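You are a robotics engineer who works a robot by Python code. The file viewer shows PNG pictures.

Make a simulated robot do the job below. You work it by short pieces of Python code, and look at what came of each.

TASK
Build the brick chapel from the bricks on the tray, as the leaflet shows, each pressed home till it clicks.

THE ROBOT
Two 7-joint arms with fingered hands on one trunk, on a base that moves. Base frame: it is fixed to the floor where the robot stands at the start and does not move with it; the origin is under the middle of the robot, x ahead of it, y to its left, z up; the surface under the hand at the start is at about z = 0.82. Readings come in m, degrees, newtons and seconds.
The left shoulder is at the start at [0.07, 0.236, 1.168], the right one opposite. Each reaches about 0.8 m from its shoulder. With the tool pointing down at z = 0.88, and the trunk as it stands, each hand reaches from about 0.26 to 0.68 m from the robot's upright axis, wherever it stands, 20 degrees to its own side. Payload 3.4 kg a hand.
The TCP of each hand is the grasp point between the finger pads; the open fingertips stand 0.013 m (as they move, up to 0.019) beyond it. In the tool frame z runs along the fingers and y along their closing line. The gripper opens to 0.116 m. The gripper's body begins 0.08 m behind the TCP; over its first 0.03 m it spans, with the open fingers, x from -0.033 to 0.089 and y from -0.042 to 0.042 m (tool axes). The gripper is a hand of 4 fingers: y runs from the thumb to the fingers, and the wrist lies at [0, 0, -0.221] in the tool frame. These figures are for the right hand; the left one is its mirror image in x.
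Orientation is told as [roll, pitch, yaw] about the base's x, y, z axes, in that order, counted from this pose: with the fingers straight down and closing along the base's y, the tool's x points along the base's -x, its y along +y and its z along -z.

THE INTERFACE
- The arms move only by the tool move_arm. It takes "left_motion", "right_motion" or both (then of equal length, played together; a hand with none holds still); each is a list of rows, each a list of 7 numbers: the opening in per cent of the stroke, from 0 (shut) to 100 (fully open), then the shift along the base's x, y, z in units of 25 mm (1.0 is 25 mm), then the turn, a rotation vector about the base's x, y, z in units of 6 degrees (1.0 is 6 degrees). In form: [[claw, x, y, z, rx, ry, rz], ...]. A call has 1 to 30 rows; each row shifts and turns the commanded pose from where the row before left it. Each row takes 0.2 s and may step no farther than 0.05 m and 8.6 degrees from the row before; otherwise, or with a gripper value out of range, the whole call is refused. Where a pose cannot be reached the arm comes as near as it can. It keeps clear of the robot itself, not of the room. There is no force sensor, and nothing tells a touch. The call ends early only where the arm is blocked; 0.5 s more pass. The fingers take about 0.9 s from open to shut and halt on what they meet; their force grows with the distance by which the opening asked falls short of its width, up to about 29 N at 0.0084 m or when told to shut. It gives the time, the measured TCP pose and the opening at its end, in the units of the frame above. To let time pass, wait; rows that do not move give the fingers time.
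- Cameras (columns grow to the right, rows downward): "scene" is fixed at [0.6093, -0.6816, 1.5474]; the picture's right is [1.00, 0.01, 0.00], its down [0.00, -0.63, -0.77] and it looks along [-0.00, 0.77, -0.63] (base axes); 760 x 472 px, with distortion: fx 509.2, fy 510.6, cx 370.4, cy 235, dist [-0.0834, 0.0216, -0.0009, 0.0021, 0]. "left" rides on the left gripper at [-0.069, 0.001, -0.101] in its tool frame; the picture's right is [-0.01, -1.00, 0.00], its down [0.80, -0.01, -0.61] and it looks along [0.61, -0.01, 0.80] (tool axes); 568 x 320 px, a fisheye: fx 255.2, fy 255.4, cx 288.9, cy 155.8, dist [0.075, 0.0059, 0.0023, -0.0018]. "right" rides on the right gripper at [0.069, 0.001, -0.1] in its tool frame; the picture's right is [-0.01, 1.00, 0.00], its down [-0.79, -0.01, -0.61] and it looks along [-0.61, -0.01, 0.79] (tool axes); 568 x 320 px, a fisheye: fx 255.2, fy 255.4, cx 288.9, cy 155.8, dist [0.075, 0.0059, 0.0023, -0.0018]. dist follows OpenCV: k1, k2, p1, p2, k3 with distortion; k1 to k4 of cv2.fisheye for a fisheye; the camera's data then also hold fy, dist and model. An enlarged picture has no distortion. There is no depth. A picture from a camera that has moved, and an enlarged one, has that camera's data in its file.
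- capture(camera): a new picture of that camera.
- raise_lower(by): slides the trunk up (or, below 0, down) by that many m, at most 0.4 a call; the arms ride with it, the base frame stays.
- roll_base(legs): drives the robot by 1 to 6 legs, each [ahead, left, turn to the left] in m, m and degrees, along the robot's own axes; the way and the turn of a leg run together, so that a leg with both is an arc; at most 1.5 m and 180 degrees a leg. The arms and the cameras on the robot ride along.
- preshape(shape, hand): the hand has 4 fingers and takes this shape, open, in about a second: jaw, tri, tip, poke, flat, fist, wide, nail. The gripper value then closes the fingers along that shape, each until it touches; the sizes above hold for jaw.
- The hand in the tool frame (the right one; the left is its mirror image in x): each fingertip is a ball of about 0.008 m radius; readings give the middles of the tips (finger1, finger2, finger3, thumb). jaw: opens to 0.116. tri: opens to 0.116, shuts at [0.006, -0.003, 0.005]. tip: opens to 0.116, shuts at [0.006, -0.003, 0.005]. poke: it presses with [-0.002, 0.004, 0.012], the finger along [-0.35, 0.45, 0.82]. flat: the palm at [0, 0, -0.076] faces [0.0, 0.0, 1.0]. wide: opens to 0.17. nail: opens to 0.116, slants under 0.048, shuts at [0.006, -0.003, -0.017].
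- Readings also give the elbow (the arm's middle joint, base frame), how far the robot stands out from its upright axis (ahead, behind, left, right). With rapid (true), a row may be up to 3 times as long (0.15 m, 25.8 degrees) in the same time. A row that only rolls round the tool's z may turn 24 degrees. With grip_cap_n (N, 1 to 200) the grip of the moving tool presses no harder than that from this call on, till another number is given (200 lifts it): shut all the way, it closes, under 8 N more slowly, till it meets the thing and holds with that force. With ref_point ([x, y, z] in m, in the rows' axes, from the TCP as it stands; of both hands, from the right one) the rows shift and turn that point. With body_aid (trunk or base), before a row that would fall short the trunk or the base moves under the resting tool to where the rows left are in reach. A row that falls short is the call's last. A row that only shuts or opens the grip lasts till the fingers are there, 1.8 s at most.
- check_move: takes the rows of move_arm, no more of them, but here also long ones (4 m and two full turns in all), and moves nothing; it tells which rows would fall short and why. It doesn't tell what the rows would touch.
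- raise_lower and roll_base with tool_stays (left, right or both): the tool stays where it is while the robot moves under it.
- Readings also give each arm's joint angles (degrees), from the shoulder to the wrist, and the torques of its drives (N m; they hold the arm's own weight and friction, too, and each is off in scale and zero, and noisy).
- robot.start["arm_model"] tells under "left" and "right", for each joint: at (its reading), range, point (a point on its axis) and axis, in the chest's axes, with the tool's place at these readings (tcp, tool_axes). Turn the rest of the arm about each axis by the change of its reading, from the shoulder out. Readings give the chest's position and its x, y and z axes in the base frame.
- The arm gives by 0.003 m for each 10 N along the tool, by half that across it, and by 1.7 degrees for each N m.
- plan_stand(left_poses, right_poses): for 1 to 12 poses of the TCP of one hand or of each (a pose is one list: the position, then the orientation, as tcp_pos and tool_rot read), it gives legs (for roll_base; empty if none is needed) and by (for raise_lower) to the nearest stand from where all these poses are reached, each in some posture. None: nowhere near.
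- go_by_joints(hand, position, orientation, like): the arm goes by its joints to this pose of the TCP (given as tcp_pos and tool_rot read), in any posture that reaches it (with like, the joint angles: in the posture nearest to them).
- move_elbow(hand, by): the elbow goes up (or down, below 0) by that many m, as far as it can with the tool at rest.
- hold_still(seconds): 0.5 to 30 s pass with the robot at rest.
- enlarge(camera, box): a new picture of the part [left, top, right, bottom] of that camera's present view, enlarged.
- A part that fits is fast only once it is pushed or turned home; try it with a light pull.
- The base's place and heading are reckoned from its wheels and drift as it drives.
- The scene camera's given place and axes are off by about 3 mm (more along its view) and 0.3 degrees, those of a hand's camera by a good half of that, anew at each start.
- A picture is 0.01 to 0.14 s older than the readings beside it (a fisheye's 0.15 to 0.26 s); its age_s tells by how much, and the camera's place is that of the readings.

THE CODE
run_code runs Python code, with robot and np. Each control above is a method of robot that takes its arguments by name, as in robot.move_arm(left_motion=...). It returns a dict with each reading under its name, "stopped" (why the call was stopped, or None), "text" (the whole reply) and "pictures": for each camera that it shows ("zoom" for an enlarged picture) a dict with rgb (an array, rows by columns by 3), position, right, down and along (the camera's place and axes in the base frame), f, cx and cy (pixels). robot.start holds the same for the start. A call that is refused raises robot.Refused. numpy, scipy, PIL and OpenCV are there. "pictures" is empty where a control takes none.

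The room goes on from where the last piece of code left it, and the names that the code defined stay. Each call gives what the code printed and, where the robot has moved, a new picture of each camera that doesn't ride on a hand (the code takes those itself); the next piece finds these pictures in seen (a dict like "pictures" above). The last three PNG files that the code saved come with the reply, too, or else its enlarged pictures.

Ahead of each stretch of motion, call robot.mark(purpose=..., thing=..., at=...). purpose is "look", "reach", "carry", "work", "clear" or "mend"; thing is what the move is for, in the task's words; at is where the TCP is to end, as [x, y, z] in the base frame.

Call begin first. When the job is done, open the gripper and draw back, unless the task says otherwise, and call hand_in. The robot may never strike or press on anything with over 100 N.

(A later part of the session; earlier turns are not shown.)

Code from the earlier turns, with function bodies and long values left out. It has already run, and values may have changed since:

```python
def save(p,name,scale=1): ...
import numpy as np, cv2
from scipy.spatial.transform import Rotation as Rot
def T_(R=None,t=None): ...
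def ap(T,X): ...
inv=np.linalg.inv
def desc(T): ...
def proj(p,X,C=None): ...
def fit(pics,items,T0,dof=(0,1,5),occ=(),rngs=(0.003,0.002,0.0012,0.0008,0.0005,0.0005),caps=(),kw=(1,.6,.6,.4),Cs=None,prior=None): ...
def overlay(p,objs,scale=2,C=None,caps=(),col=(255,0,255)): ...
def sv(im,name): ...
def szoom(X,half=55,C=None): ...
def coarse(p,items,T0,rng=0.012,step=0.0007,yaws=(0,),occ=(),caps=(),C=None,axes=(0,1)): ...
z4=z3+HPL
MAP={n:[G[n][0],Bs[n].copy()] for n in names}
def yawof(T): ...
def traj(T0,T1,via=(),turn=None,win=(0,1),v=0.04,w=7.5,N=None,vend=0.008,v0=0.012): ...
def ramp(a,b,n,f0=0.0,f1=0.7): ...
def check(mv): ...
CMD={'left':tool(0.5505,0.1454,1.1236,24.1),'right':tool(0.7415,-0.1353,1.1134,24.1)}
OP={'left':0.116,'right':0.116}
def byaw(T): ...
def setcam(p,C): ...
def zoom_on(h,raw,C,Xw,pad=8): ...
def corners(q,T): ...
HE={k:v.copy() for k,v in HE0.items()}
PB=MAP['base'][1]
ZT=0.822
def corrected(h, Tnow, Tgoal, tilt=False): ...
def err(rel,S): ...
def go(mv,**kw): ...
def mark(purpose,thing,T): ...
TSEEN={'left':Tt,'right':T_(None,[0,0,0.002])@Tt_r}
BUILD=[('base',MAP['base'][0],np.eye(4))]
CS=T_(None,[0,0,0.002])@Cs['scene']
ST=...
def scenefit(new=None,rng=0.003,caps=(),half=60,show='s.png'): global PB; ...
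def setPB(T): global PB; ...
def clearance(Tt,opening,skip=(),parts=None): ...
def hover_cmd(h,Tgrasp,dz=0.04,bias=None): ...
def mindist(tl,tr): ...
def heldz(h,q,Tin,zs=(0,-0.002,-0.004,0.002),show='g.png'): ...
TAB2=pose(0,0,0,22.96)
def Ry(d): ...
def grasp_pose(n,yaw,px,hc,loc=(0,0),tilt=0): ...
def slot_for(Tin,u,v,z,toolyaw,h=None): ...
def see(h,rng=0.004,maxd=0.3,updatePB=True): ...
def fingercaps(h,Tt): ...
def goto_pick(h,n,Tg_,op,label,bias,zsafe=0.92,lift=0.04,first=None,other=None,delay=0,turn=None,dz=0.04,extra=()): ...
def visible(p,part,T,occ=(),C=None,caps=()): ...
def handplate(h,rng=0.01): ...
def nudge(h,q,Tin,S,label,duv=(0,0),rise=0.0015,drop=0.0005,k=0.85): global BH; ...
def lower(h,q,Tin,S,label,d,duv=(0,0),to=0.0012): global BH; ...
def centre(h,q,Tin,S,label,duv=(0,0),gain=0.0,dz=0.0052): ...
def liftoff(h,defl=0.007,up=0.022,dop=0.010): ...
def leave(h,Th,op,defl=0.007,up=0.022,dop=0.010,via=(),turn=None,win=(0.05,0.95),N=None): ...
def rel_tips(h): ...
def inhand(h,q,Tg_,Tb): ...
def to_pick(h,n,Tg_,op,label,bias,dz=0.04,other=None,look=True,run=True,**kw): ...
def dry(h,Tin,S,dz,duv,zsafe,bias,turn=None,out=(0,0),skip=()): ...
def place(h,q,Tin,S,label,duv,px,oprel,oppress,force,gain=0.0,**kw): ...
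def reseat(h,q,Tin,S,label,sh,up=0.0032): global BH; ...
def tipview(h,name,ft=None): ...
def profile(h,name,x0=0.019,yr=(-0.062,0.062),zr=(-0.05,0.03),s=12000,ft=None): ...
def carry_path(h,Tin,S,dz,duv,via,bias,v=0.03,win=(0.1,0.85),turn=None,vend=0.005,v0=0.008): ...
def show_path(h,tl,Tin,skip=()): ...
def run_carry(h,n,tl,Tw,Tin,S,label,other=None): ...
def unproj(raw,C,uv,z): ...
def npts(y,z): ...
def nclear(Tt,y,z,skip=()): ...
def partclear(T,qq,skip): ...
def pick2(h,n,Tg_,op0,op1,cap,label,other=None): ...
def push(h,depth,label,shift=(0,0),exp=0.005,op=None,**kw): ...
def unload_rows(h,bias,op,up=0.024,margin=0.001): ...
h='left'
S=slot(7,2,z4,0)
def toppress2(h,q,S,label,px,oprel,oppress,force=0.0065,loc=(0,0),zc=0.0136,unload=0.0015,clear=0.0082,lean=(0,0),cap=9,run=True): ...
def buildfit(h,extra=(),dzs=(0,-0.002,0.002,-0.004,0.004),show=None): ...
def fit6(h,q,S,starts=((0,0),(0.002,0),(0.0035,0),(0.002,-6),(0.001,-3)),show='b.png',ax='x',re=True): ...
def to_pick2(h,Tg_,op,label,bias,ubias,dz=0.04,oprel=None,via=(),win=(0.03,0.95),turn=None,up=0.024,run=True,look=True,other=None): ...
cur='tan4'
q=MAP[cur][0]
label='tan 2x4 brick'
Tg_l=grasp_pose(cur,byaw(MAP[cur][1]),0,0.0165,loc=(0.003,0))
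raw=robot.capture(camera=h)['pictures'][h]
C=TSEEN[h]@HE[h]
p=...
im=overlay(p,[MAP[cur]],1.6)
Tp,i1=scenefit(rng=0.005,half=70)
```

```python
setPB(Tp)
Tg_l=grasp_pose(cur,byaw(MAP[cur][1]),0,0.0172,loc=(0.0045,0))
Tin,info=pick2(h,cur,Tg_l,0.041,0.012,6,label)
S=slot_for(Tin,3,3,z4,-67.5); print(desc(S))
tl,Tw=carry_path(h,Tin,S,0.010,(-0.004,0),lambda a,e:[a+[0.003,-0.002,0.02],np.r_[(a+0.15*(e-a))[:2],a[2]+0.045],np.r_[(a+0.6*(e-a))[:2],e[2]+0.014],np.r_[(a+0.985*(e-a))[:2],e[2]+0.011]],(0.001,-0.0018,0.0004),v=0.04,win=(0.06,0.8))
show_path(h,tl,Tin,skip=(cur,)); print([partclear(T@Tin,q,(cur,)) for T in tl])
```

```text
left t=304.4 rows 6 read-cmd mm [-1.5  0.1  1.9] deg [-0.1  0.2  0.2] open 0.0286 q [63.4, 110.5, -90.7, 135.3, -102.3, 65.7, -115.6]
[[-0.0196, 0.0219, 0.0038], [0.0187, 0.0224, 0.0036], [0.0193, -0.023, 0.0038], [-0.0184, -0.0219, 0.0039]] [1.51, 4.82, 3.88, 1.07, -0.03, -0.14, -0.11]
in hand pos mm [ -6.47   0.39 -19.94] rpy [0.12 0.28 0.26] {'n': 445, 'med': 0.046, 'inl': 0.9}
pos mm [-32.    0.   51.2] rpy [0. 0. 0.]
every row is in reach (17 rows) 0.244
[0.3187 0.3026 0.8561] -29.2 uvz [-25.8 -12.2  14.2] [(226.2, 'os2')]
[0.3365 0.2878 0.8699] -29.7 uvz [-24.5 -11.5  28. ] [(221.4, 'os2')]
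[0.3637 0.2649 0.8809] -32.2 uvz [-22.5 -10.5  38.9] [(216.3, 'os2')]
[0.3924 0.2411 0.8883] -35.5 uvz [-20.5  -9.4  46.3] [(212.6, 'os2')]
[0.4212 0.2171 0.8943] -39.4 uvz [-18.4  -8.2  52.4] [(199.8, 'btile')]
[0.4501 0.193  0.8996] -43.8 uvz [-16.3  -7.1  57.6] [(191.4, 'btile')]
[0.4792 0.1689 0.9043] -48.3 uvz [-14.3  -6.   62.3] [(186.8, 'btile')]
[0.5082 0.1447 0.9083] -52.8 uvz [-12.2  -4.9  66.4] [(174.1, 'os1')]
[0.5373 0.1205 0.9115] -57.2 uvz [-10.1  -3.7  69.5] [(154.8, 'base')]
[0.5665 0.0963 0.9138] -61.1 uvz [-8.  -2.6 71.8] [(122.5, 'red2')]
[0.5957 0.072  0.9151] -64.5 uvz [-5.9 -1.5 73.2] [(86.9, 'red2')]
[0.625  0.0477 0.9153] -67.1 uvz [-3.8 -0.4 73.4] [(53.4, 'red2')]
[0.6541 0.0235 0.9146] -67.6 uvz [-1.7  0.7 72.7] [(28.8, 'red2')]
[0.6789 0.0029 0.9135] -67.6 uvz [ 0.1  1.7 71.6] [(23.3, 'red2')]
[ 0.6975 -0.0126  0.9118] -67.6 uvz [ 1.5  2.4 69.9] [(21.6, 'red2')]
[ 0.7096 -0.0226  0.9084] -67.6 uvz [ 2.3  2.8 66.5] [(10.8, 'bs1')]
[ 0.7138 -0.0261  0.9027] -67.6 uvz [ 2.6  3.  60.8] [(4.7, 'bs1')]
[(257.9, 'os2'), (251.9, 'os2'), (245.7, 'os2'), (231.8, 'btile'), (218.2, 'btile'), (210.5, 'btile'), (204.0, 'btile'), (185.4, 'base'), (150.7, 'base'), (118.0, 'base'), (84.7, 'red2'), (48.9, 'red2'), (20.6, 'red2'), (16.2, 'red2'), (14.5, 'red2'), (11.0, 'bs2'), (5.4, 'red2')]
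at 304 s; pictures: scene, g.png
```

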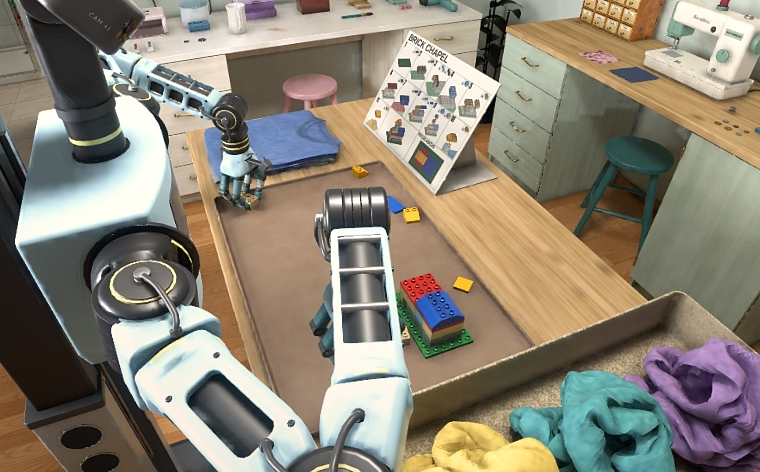

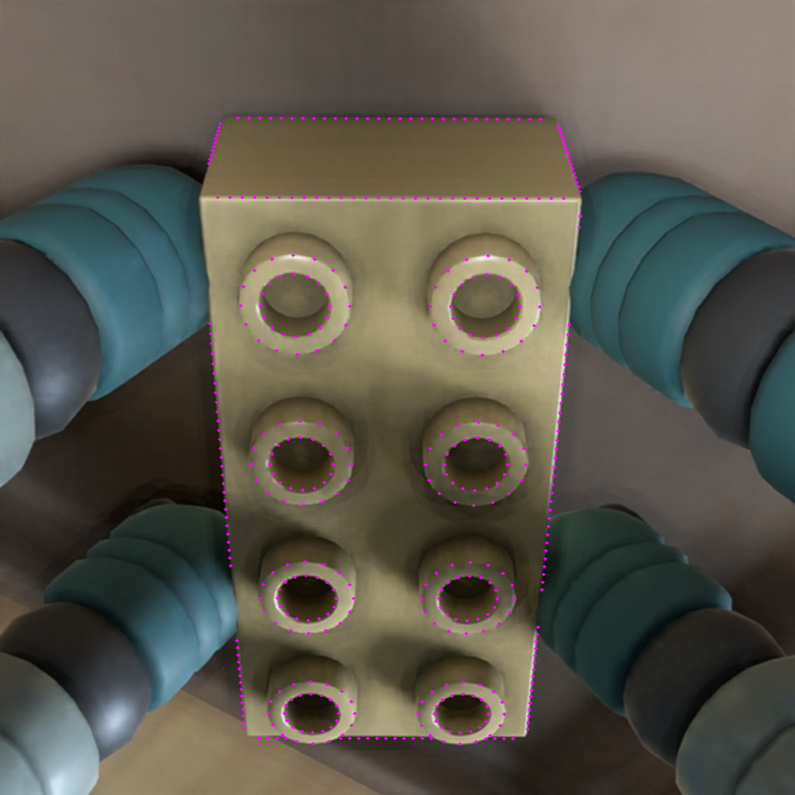

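```python
S=slot_for(Tin,3,3,z4,112.5); print(desc(S))
tl,Tw=carry_path(h,Tin,S,0.010,(-0.004,0),lambda a,e:[a+[0.003,-0.002,0.02],np.r_[(a+0.1*(e-a))[:2],a[2]+0.045],np.r_[(a+0.6*(e-a))[:2],e[2]+0.014],np.r_[(a+0.985*(e-a))[:2],e[2]+0.011]],(0.001,-0.0018,0.0004),v=0.04,win=(0.04,0.93))
show_path(h,tl,Tin,skip=(cur,)); print([partclear(T@Tin,q,(cur,)) for T in tl])
```

```text
pos mm [-32.    0.   51.2] rpy [  0.   0. 180.]
every row is in reach (24 rows) 0.253
[0.3185 0.3027 0.8569] -29.2 uvz [-25.8 -12.2  14.9] [(226.5, 'os2')]
[0.3328 0.2911 0.8722] -26.1 uvz [-24.8 -11.6  30.2] [(223.8, 'os2')]
[0.3554 0.2727 0.8827] -19.6 uvz [-23.1 -10.8  40.8] [(219.7, 'os2')]
[0.3773 0.2549 0.8884] -12.3 uvz [-21.5 -10.   46.5] [(217.0, 'os2')]
[0.3968 0.2392 0.8925] -5.0 uvz [-20.1  -9.3  50.5] [(215.5, 'os2')]
[0.4147 0.2247 0.8958] 2.3 uvz [-18.8  -8.6  53.9] [(215.6, 'os2')]
[0.4316 0.211  0.8986] 9.7 uvz [-17.6  -8.   56.7] [(210.6, 'btile')]
[0.4477 0.1979 0.9012] 17.0 uvz [-16.4  -7.4  59.2] [(205.0, 'btile')]
[0.4634 0.1853 0.9035] 24.3 uvz [-15.2  -6.8  61.5] [(200.9, 'btile')]
[0.4788 0.1728 0.9056] 31.6 uvz [-14.1  -6.2  63.7] [(198.0, 'btile')]
[0.494  0.1605 0.9075] 39.0 uvz [-12.9  -5.6  65.6] [(193.5, 'os1')]
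[0.5092 0.1483 0.9093] 46.3 uvz [-11.8  -5.   67.3] [(179.0, 'red2')]
[0.5244 0.1359 0.9108] 53.6 uvz [-10.7  -4.4  68.9] [(159.0, 'red2')]
[0.5399 0.1234 0.9122] 60.9 uvz [-9.5 -3.8 70.3] [(140.4, 'red2')]
[0.5558 0.1105 0.9134] 68.3 uvz [-8.4 -3.2 71.4] [(123.1, 'red2')]
[0.5722 0.0972 0.9143] 75.6 uvz [-7.2 -2.5 72.4] [(107.6, 'red2')]
[0.5895 0.0833 0.915 ] 82.9 uvz [-5.9 -1.8 73.1] [(92.4, 'red2')]
[0.608  0.0683 0.9154] 90.3 uvz [-4.6 -1.1 73.4] [(73.7, 'red2')]
[0.6284 0.0519 0.9152] 97.6 uvz [-3.1 -0.2 73.3] [(53.0, 'red2')]
[0.6519 0.0329 0.9146] 104.9 uvz [-1.5  0.7 72.7] [(33.1, 'red2')]
[0.6745 0.0145 0.9135] 110.6 uvz [ 0.1  1.6 71.6] [(23.4, 'red2')]
[0.6923 0.0002 0.912 ] 112.4 uvz [ 1.4  2.3 70.1] [(21.8, 'red2')]
[ 0.7051 -0.0102  0.9086] 112.4 uvz [ 2.3  2.8 66.7] [(18.4, 'red2')]
[ 0.7096 -0.0138  0.9027] 112.4 uvz [ 2.6  3.  60.8] [(12.5, 'red2')]
[(258.0, 'os2'), (252.0, 'os2'), (244.3, 'os2'), (237.2, 'os2'), (227.5, 'btile'), (217.1, 'btile'), (209.0, 'btile'), (202.7, 'btile'), (198.3, 'btile'), (195.1, 'btile'), (190.8, 'btile'), (183.3, 'os1'), (175.6, 'os1'), (154.8, 'base'), (132.9, 'base'), (111.9, 'base'), (91.3, 'red2'), (65.6, 'red2'), (39.5, 'red2'), (18.7, 'red2'), (16.4, 'red2'), (14.8, 'red2'), (11.3, 'bs1'), (5.4, 'red2')]
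at 304 s; pictures: scene
```

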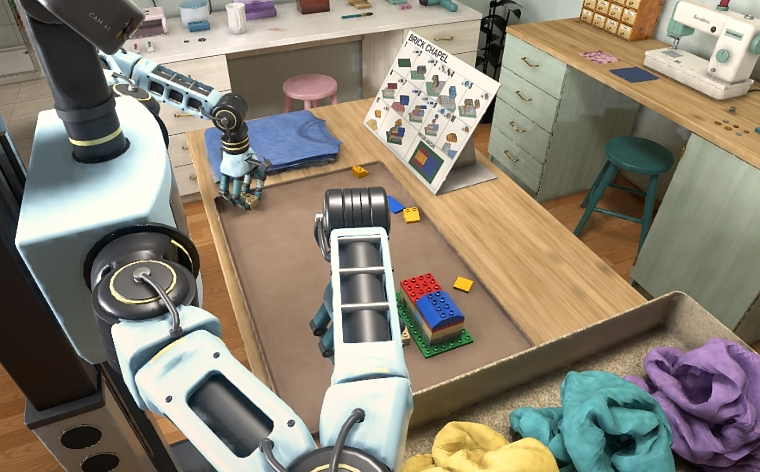

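```python
Tg,Tin,rel=run_carry(h,cur,tl,Tw,Tin,S,label)
```

```text
left t=310.5 rows 24 read-cmd mm [-1.1 -1.8  2.2] deg [ 0.1 -0.1  0. ] open 0.0287 q [77.3, 1.1, -79.1, 67.9, -105.9, 94.7, 63.2]
build {'n': 2118, 'med': 0.087, 'inl': 0.83} tcp-cmd mm [ 0.56 -2.03  0.67] rot [ 0.22 -0.37  0.01]
held {'n': 447, 'med': 0.035, 'inl': 0.96} in hand pos mm [ -6.13   0.37 -19.8 ] rpy [ 0.2  -0.19  0.16]
off slot (u,v,z) mm [-4.31 -0.33 10.4 ] rot deg [ 0.22  0.25 -0.09]
[13.37, -1.27, 4.93, 1.53, -0.12, -0.12, -0.12] [[-0.0196, 0.0219, 0.0038], [0.0187, 0.0224, 0.0036], [0.0193, -0.023, 0.0038], [-0.0184, -0.0219, 0.0039]]
at 310 s; pictures: scene, a.png
```

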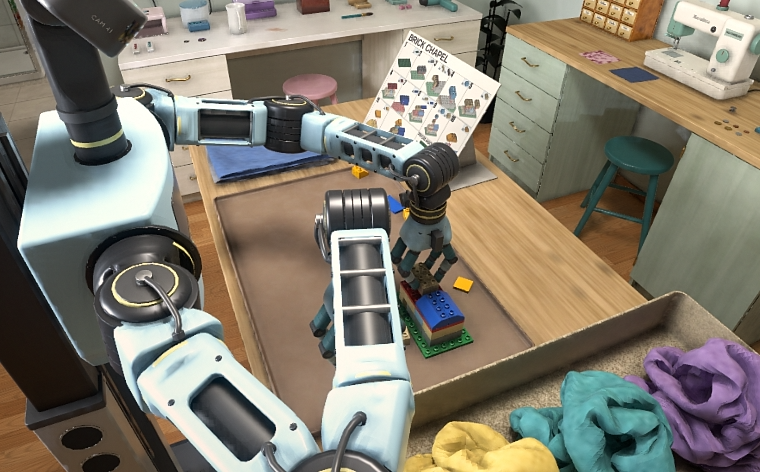

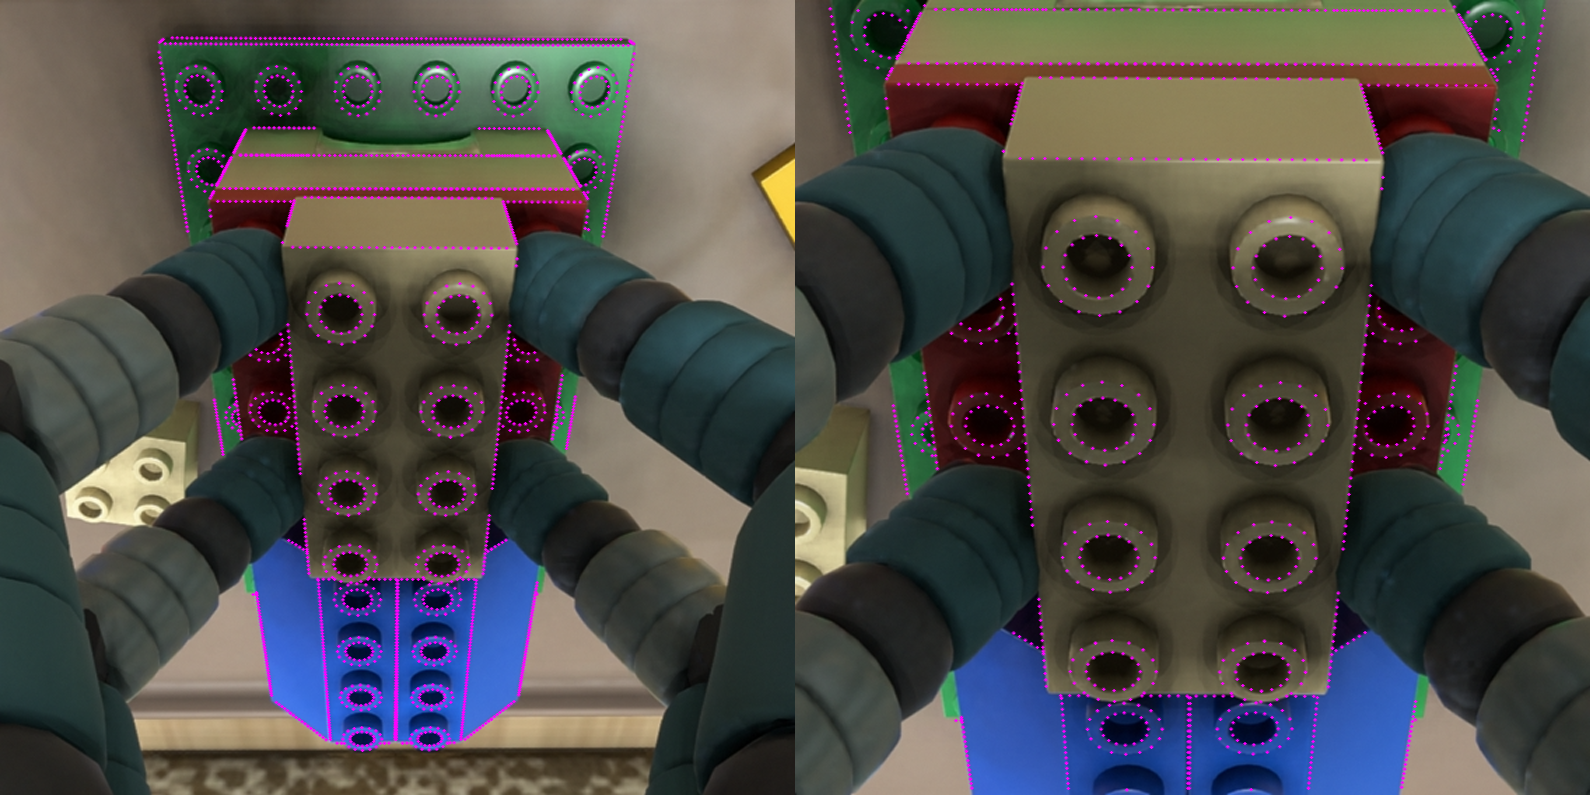

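```python
def place2(h,q,Tin,S,label,duv,px,oprel,oppress,force,gain=0.0,**kw):
    Tg,Tin,rel,d,r_=centre(h,q,Tin,S,label,duv,gain)
    Tg,Tin,rel,d,r_=lower(h,q,Tin,S,label,d,(0.4*duv[0],0.4*duv[1]))
    e=np.hypot(d[0],d[1])
    if e>0.7 or abs(r_[2])>1.2 or (d[2]>3.85 and e>0.45) or d[2]>4.3:
        print('NOT IN THE STUDS'); return Tg,Tin,d,r_,False
    toppress2(h,q,S,label,px,oprel,oppress,force=force,**kw)
    return fit6(h,q,S,starts=((0,0),(0.0015,0),(0.003,0)))+(True,)
Tg,T,d,r_,ok=place2(h,q,Tin,S,label,(-0.0001,0),0.0,0.044,0.002,0.0095,zc=0.018,clear=0.005)
```

```text
left t=311.3 rows 2 read-cmd mm [-0.2 -0.8  2.5] deg [ 0.2 -0.  -0. ] open 0.0287 q [77.0, 0.2, -79.5, 66.5, -106.2, 94.1, 62.7]
build {'n': 2332, 'med': 0.089, 'inl': 0.86} tcp-cmd mm [0.53 0.01 1.23] rot [ 0.19 -0.27 -0.02]
held {'n': 449, 'med': 0.035, 'inl': 0.96} in hand pos mm [ -6.1    0.37 -19.69] rpy [ 0.25 -0.19  0.15]
off slot (u,v,z) mm [-2.06  0.75  5.88] rot deg [ 0.07  0.27 -0.04]
left t=311.7 rows 1 read-cmd mm [ 1.4 -0.1  1.9] deg [ 0.2 -0.  -0.1] open 0.0287 q [77.0, -0.2, -79.5, 66.2, -106.3, 94.0, 62.8]
build {'n': 2247, 'med': 0.088, 'inl': 0.83} tcp-cmd mm [ 1.12 -0.06  0.16] rot [ 0.14 -0.3  -0.07]
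held {'n': 449, 'med': 0.04, 'inl': 0.94} in hand pos mm [ -6.11   0.38 -19.76] rpy [ 0.2  -0.18  0.15]
off slot (u,v,z) mm [-0.19  0.66  4.74] rot deg [ 0.12  0.2  -0.05]
left t=312.1 rows 1 read-cmd mm [ 1.4 -0.   2.1] deg [ 0.2 -0.  -0.1] open 0.0287 q [77.0, -0.1, -79.5, 66.4, -106.3, 94.1, 63.0]
build {'n': 2198, 'med': 0.084, 'inl': 0.84} tcp-cmd mm [ 1.84 -0.48  0.37] rot [ 0.14 -0.27 -0.15]
held {'n': 448, 'med': 0.037, 'inl': 0.96} in hand pos mm [ -6.03   0.35 -19.69] rpy [ 0.21 -0.23  0.17]
off slot (u,v,z) mm [0.44 0.65 5.01] rot deg [ 0.09  0.25 -0.05]
left t=312.7 rows 2 read-cmd mm [-0.4 -0.9  4.3] deg [ 0.2 -0.1 -0.1] open 0.0287 q [76.8, 0.0, -79.7, 66.7, -106.4, 93.8, 63.1]
build {'n': 2099, 'med': 0.079, 'inl': 0.84} tcp-cmd mm [ 1.05 -1.17  3.11] rot [ 0.19 -0.38 -0.11]
held {'n': 448, 'med': 0.038, 'inl': 0.95} in hand pos mm [ -6.06   0.38 -19.7 ] rpy [ 0.24 -0.    0.17]
off slot (u,v,z) mm [ 0.52 -0.72  3.93] rot deg [ 0.19  0.03 -0.02]
[11.69, -1.27, 3.93, 2.03, 0.22, -0.21, -0.06]
NOT IN THE STUDS
at 313 s; pictures: scene, a.png
```

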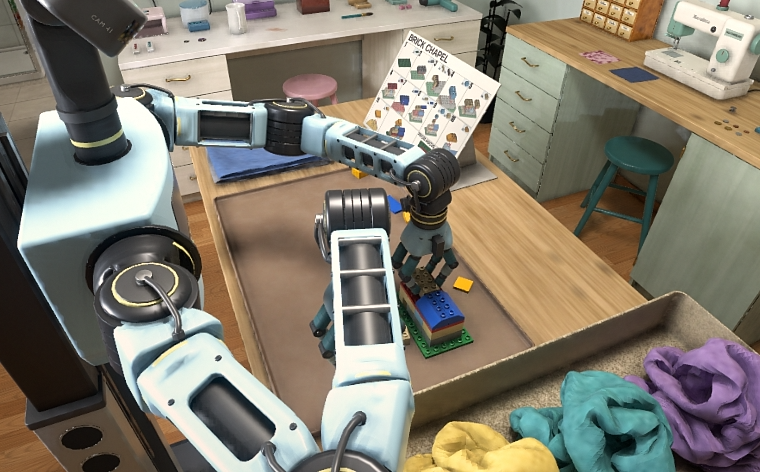

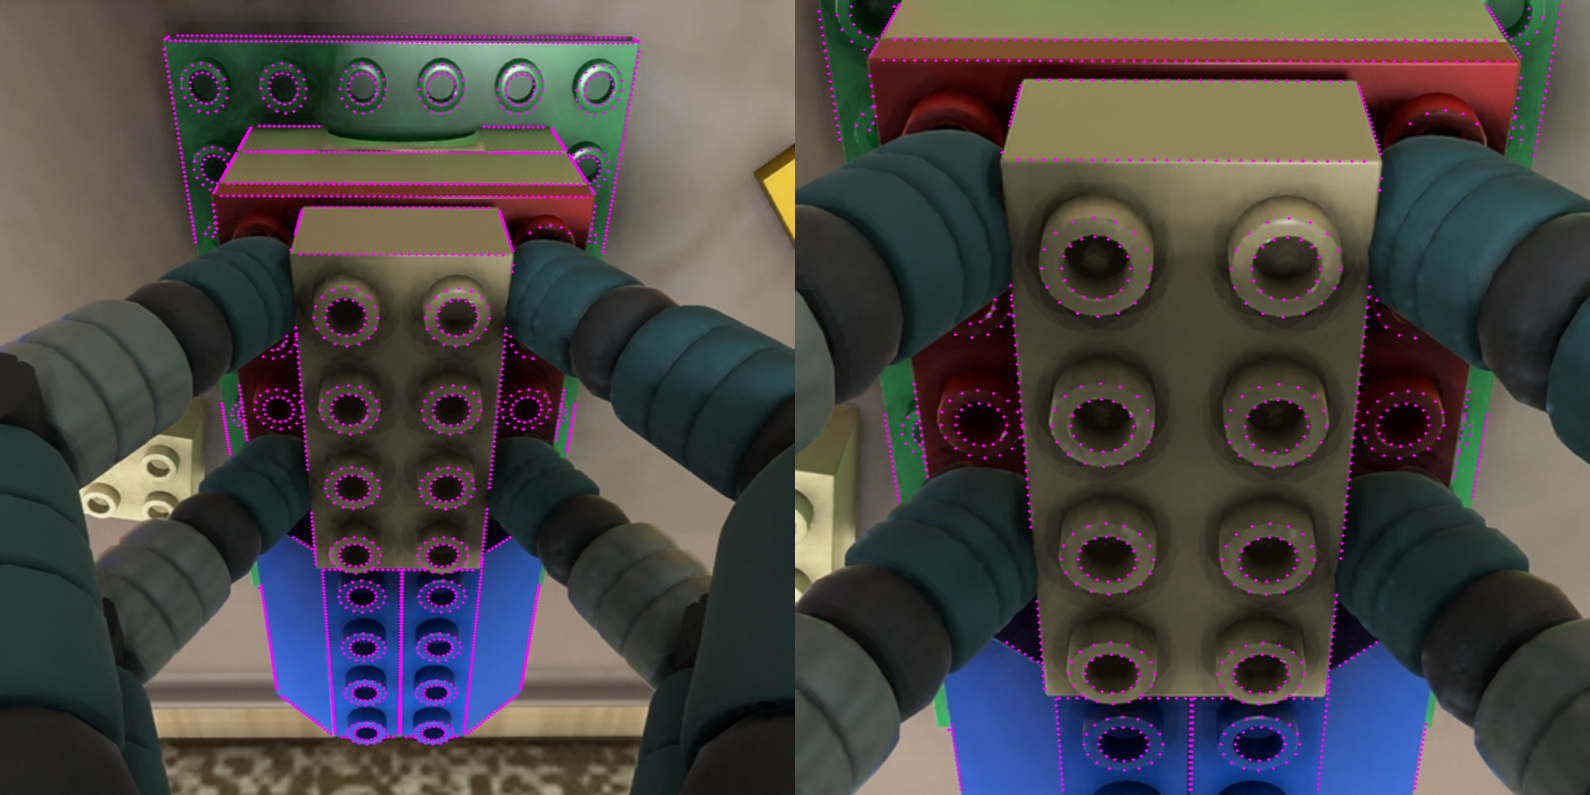

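```python
Tin=T
Tg,Tin,rel,d,r_=reseat(h,q,Tin,S,label,(-0.0004,0.0007))
```

```text
left t=313.8 rows 4 read-cmd mm [-0.8 -1.1  4.2] deg [ 0.2 -0.1 -0.1] open 0.0289 q [76.8, 0.2, -79.7, 66.8, -106.4, 93.8, 63.0]
build {'n': 2106, 'med': 0.082, 'inl': 0.84} tcp-cmd mm [ 0.78 -1.16  2.16] rot [ 0.15 -0.45 -0.11]
held {'n': 449, 'med': 0.038, 'inl': 0.95} in hand pos mm [ -6.25   0.31 -19.39] rpy [0.15 0.19 0.26]
off slot (u,v,z) mm [ 0.21 -0.18  3.29] rot deg [ 0.33 -0.22  0.08]
[11.62, -0.06, 3.71, 1.21, -0.08, 0.29, -0.01]
at 314 s; pictures: scene, a.png
```

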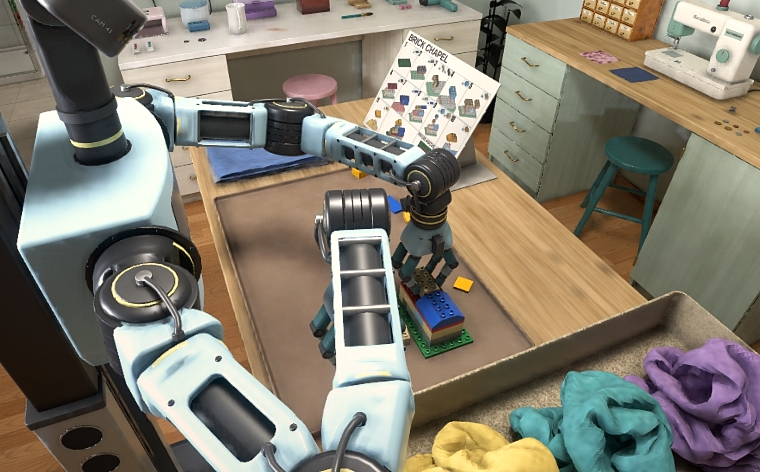

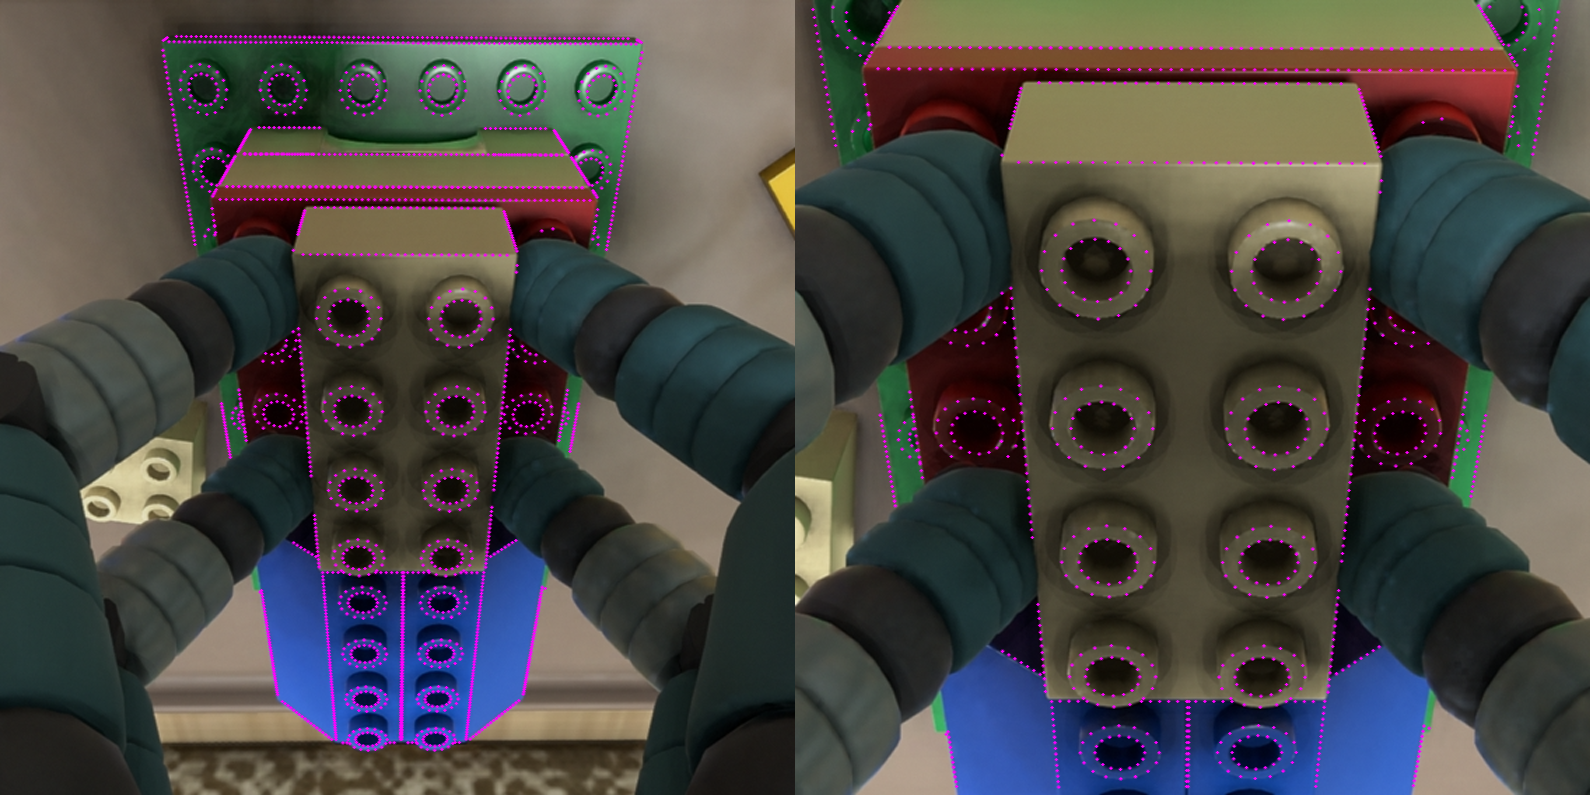

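```python
toppress2(h,q,S,label,0.0,0.044,0.002,force=0.0105,zc=0.018,clear=0.005)
Tg,T,d,r_=fit6(h,q,S,starts=((0,0),(0.0015,0),(0.003,0)))
```

```text
left t=317.1 rows 12 read-cmd mm [-0.6 -0.3 11.3] deg [ 0.1 -0.3  0.2] open 0.0159 q [78.1, -1.3, -79.2, 65.0, -105.7, 94.5, 63.2]
build {'n': 1727, 'med': 0.128, 'inl': 0.69} 0.002 tcp-cmd mm [ 0.96 -1.19  8.78] rot [ 0.1  -0.71  0.31]
{'n': 291, 'med': 0.033, 'inl': 0.9} off slot (u,v,z) mm [ 0.25 -0.16  2.47] rot deg [ 0.12 -0.43  0.09]
[5.43, -0.56, -0.19, 0.02, 0.2, 0.04, -0.07] [[-0.0198, 0.0149, 0.0039], [0.019, 0.0149, 0.0037], [0.019, -0.0143, 0.0045], [-0.0186, -0.0147, 0.0035]]
at 317 s; pictures: scene, b.png
```

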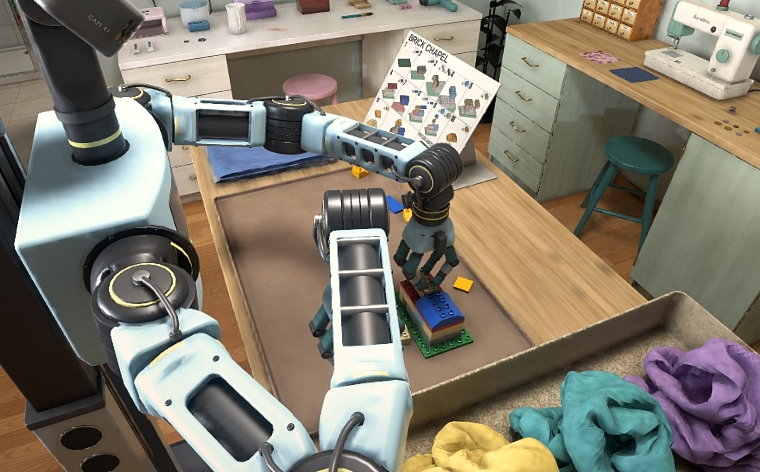

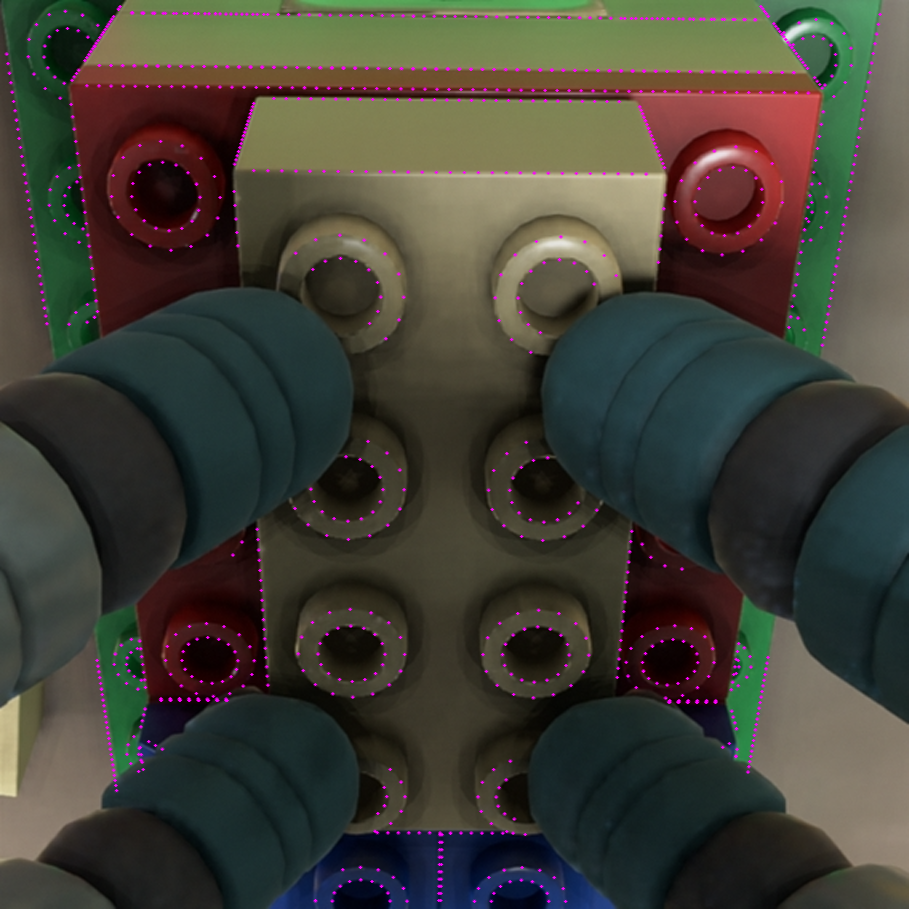

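```python
push(h,0.0055,label,exp=0.002)
Tg,T,d,r_=fit6(h,q,S,starts=((0,0),(0.0015,0),(0.003,0)))
```

```text
left t=318.2 rows 3 read-cmd mm [ 0.5 -1.4 11.7] deg [ 0.4 -0.2  0.3] open 0.0162 q [77.9, -1.7, -79.5, 64.3, -106.0, 94.3, 63.0]
build {'n': 1709, 'med': 0.124, 'inl': 0.68} 0 tcp-cmd mm [ 1.47 -0.89 10.94] rot [ 0.26 -0.68  0.35]
{'n': 294, 'med': 0.044, 'inl': 0.94} off slot (u,v,z) mm [ 0.45 -0.16 -0.3 ] rot deg [ 0.25 -0.83  0.08]
[3.35, -1.58, -0.94, 0.22, 0.49, -0.34, -0.12] [[-0.0195, 0.0155, 0.0036], [0.019, 0.0168, 0.004], [0.0184, -0.0141, 0.0035], [-0.0179, -0.0141, 0.0038]]
at 318 s; pictures: scene, b.png
```

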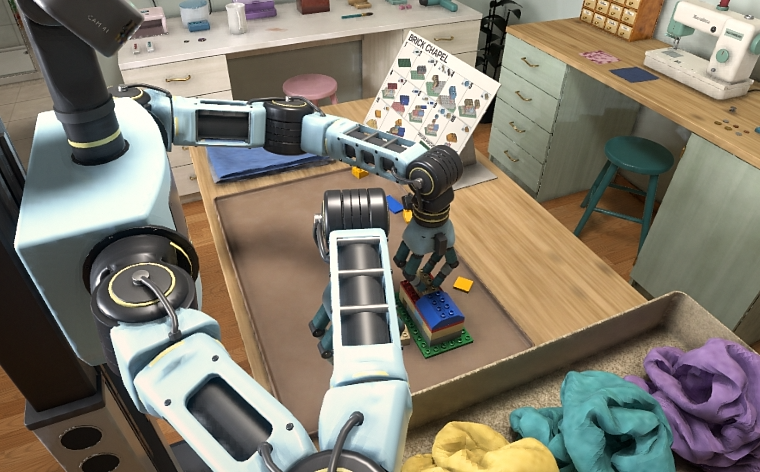

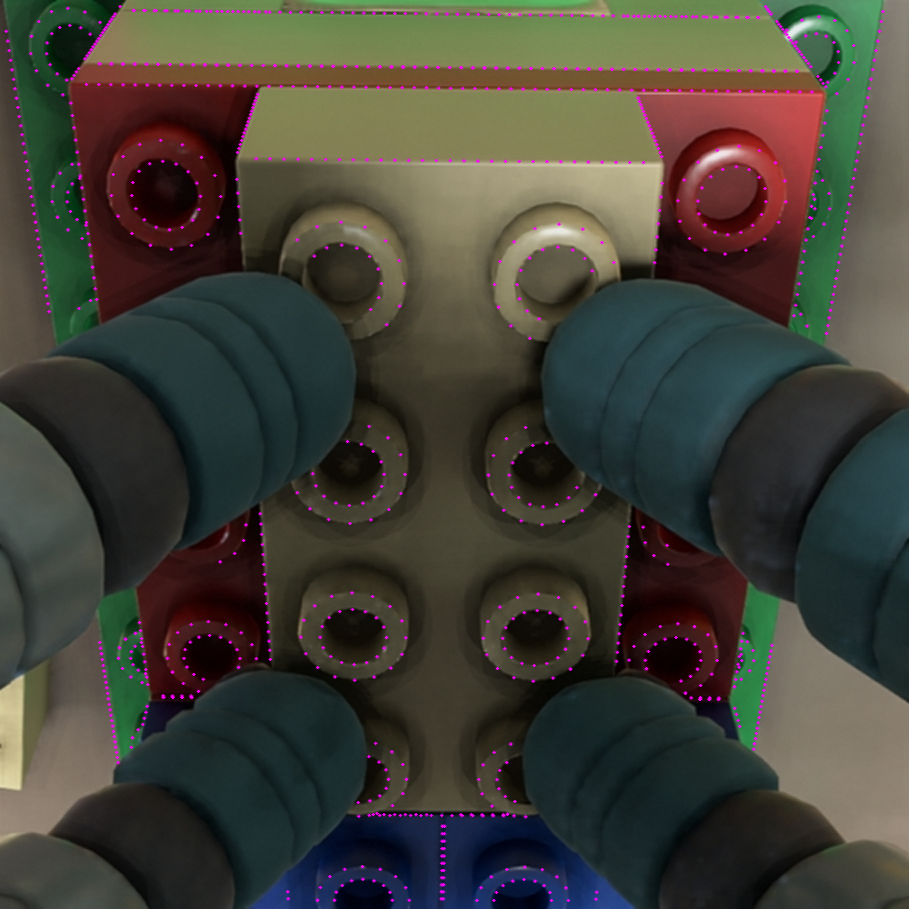

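```python
BUILD.append((cur,q,S)); setPB(PB)
cur='btile'; q=MAP[cur][0]; label='blue 2x4 tile'
Tg_l=grasp_pose(cur,byaw(MAP[cur][1]),0,0.0); Tg_l[2,3]=ZT-0.0015; print(yawof(Tg_l),nclear(Tg_l,0.020,-0.0165))
to_pick2(h,Tg_l,0.116,label,(0.0008,-0.001,0.0003),(0.001,-0.0011,0.0003),dz=0.052,oprel=0.026,look=False)
r=robot.preshape(shape='nail',hand=h); print(r['time'])
Tt,pics,items,C2,raw=see(h,updatePB=False); save(raw,'r.png',2)
Tp,i1=scenefit(rng=0.005,half=70)
```

```text
125.63422628873664 [(0.0, 'btile'), (23.9, 'os1'), (113.9, 'os2')]
rows 15 hands 0.245 clear [-5.7, -2.7, 7.6, 21.7, 23.5, 17.7, 33.9, 64.7, 70.7, 42.4, 32.3, 26.8, 31.9, 45.0, 53.7]
every row is in reach (15 rows)
left t=322.4 rows 15 read-cmd mm [ 0.9 -0.9  2.1] deg [-0.   0.2 -0.2] open 0.116 q [74.8, 35.2, -75.9, 64.4, -103.4, 89.4, 39.2]
323.3
seen ['btile', 'os1'] med px 0.57 tcp-cmd mm [ 2.55 -0.96  1.57] rot [0.56 0.36 0.11] 
plate moved pos mm [-1.02  0.3   0.  ] rpy [ 0.    0.   -0.36] {'n': 3886, 'med': 0.157, 'inl': 0.63}
at 323 s; pictures: scene, r.png, s.png
```

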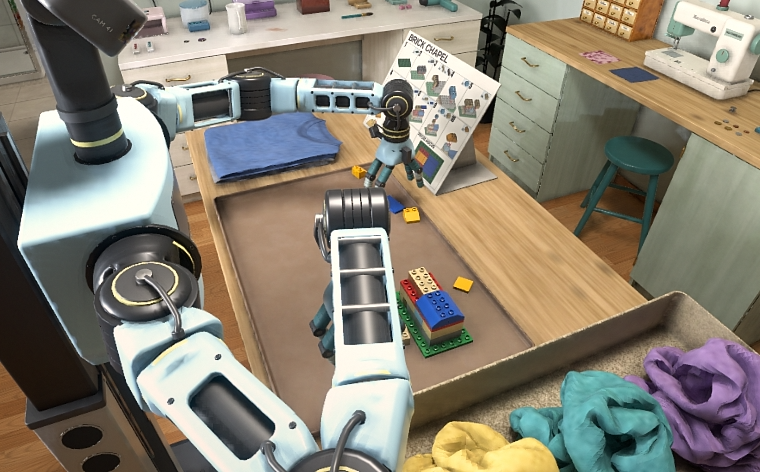

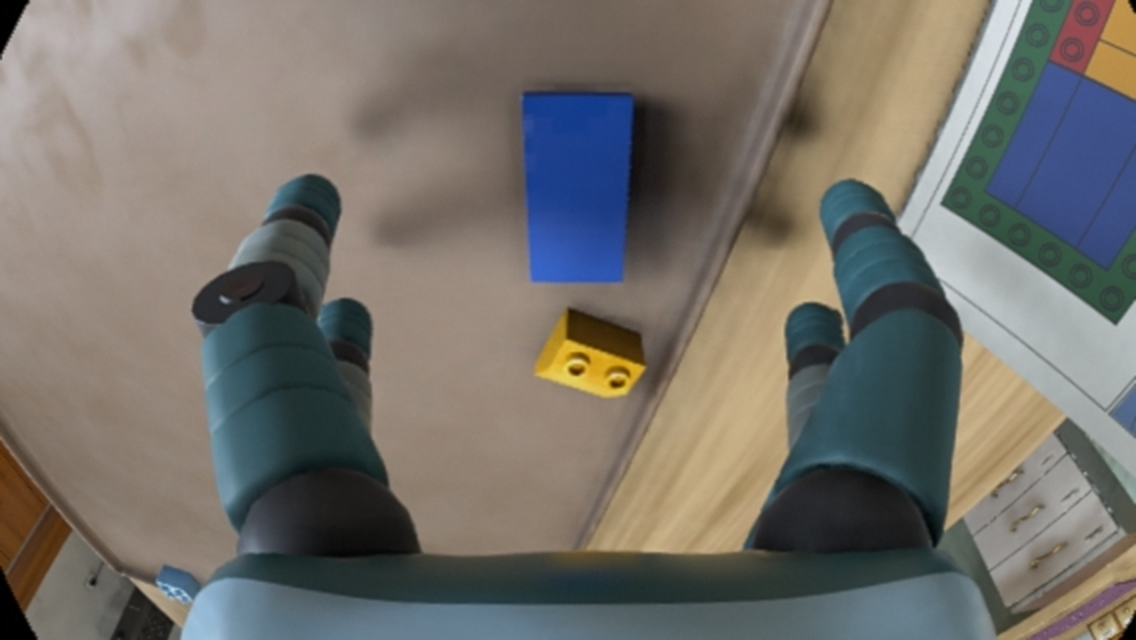

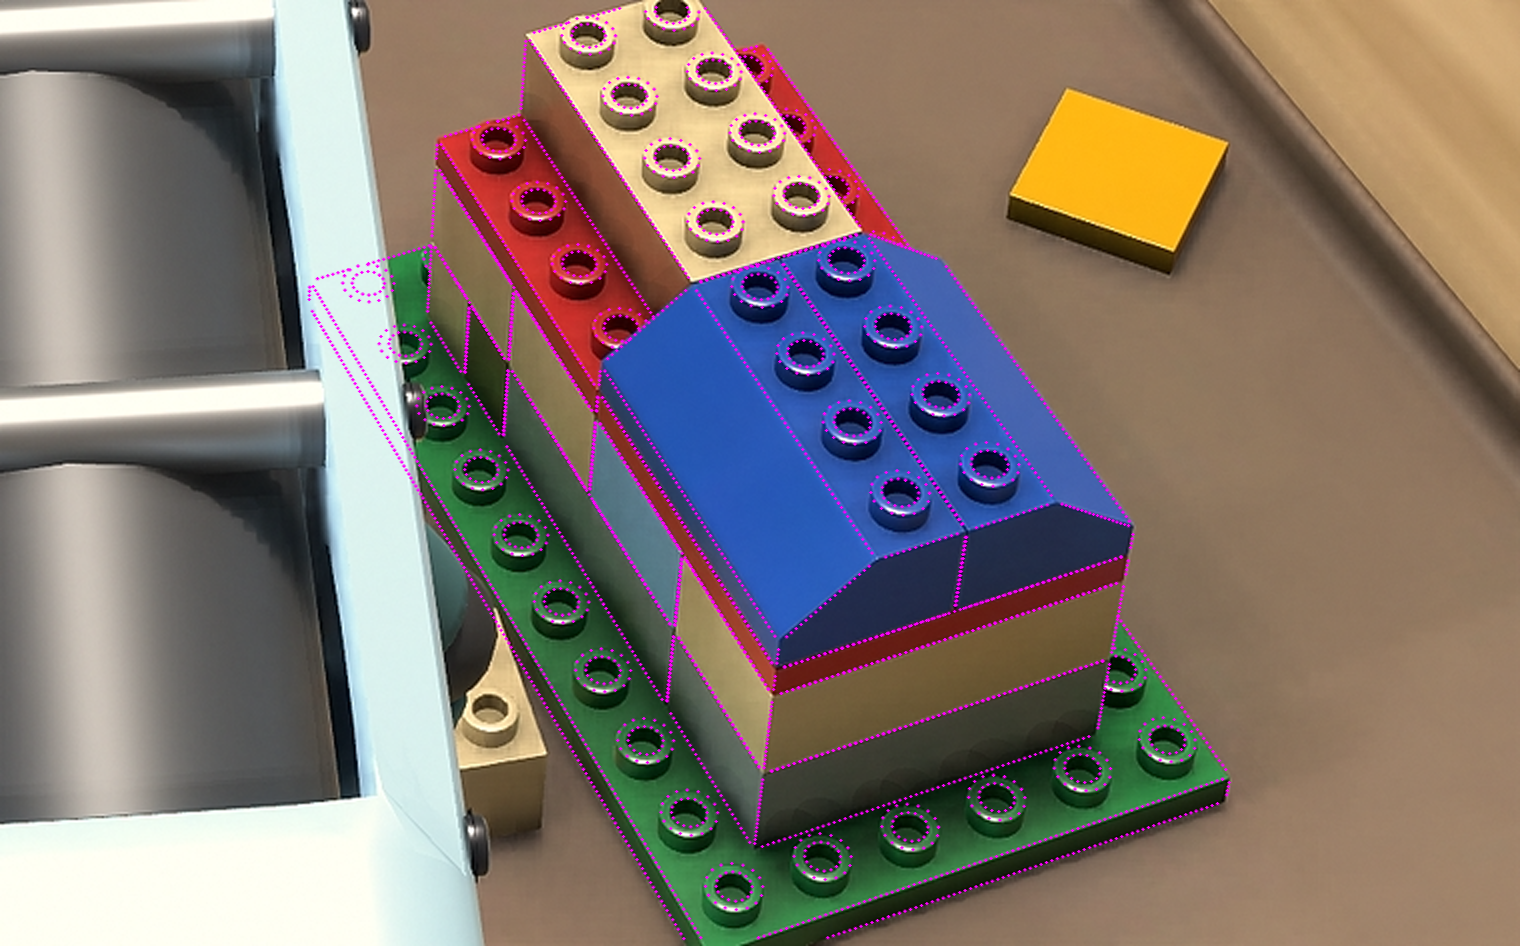

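```python
setPB(Tp)
Tg_l[2,3]=ZT+0.006
Tc=corrected(h,TSEEN[h],Tg_l)
def lerpT(A,B,s,sz=None):
    R=Rot.from_rotvec(s*Rot.from_matrix(B[:3,:3]@A[:3,:3].T).as_rotvec()).as_matrix()@A[:3,:3]; p=A[:3,3]+s*(B[:3,3]-A[:3,3])
    if sz is not None: p[2]=A[2,3]+sz*(B[2,3]-A[2,3])
    return T_(R,p)
A=CMD[h]; tl=[lerpT(A,Tc,s,sz) for s,sz in((0.2,0.06),(0.5,0.16),(0.8,0.28),(1,0.42),(1,0.6),(1,0.8),(1,0.94),(1,1))]
ops=[0.095,0.075,0.058,0.042,0.030,0.025,0.025,0.0295]
mv={h:(tl,ops)}; c=check(mv); assert c.startswith('every')
mark('reach',label,Tc); go(mv,grip_cap_n=9)
print(ST[h+'_fingertips'])
Tr,info=heldz(h,q,inv(Tg_l)@MAP[cur][1],zs=(0,0.002,-0.002),show='g.png')
tipview(h,'a.png',np.array(ST[h+'_fingertips'])+[0,0,0.0017])
```

```text
left t=325.4 rows 8 read-cmd mm [-1.  -0.1  2.1] deg [-0.   0.2 -0.1] open 0.0286 q [70.6, 34.4, -77.2, 62.3, -104.8, 84.2, 38.3]
[[-0.019, 0.023, -0.0169], [0.0189, 0.0229, -0.0174], [0.0193, -0.0231, -0.0169], [-0.019, -0.0215, -0.0175]]
in hand pos mm [-2.23 -1.57 -6.08] rpy [-0.08  0.02  0.24] {'n': 199, 'med': 0.037, 'inl': 0.98}
at 325 s; pictures: scene, g.png, a.png
```

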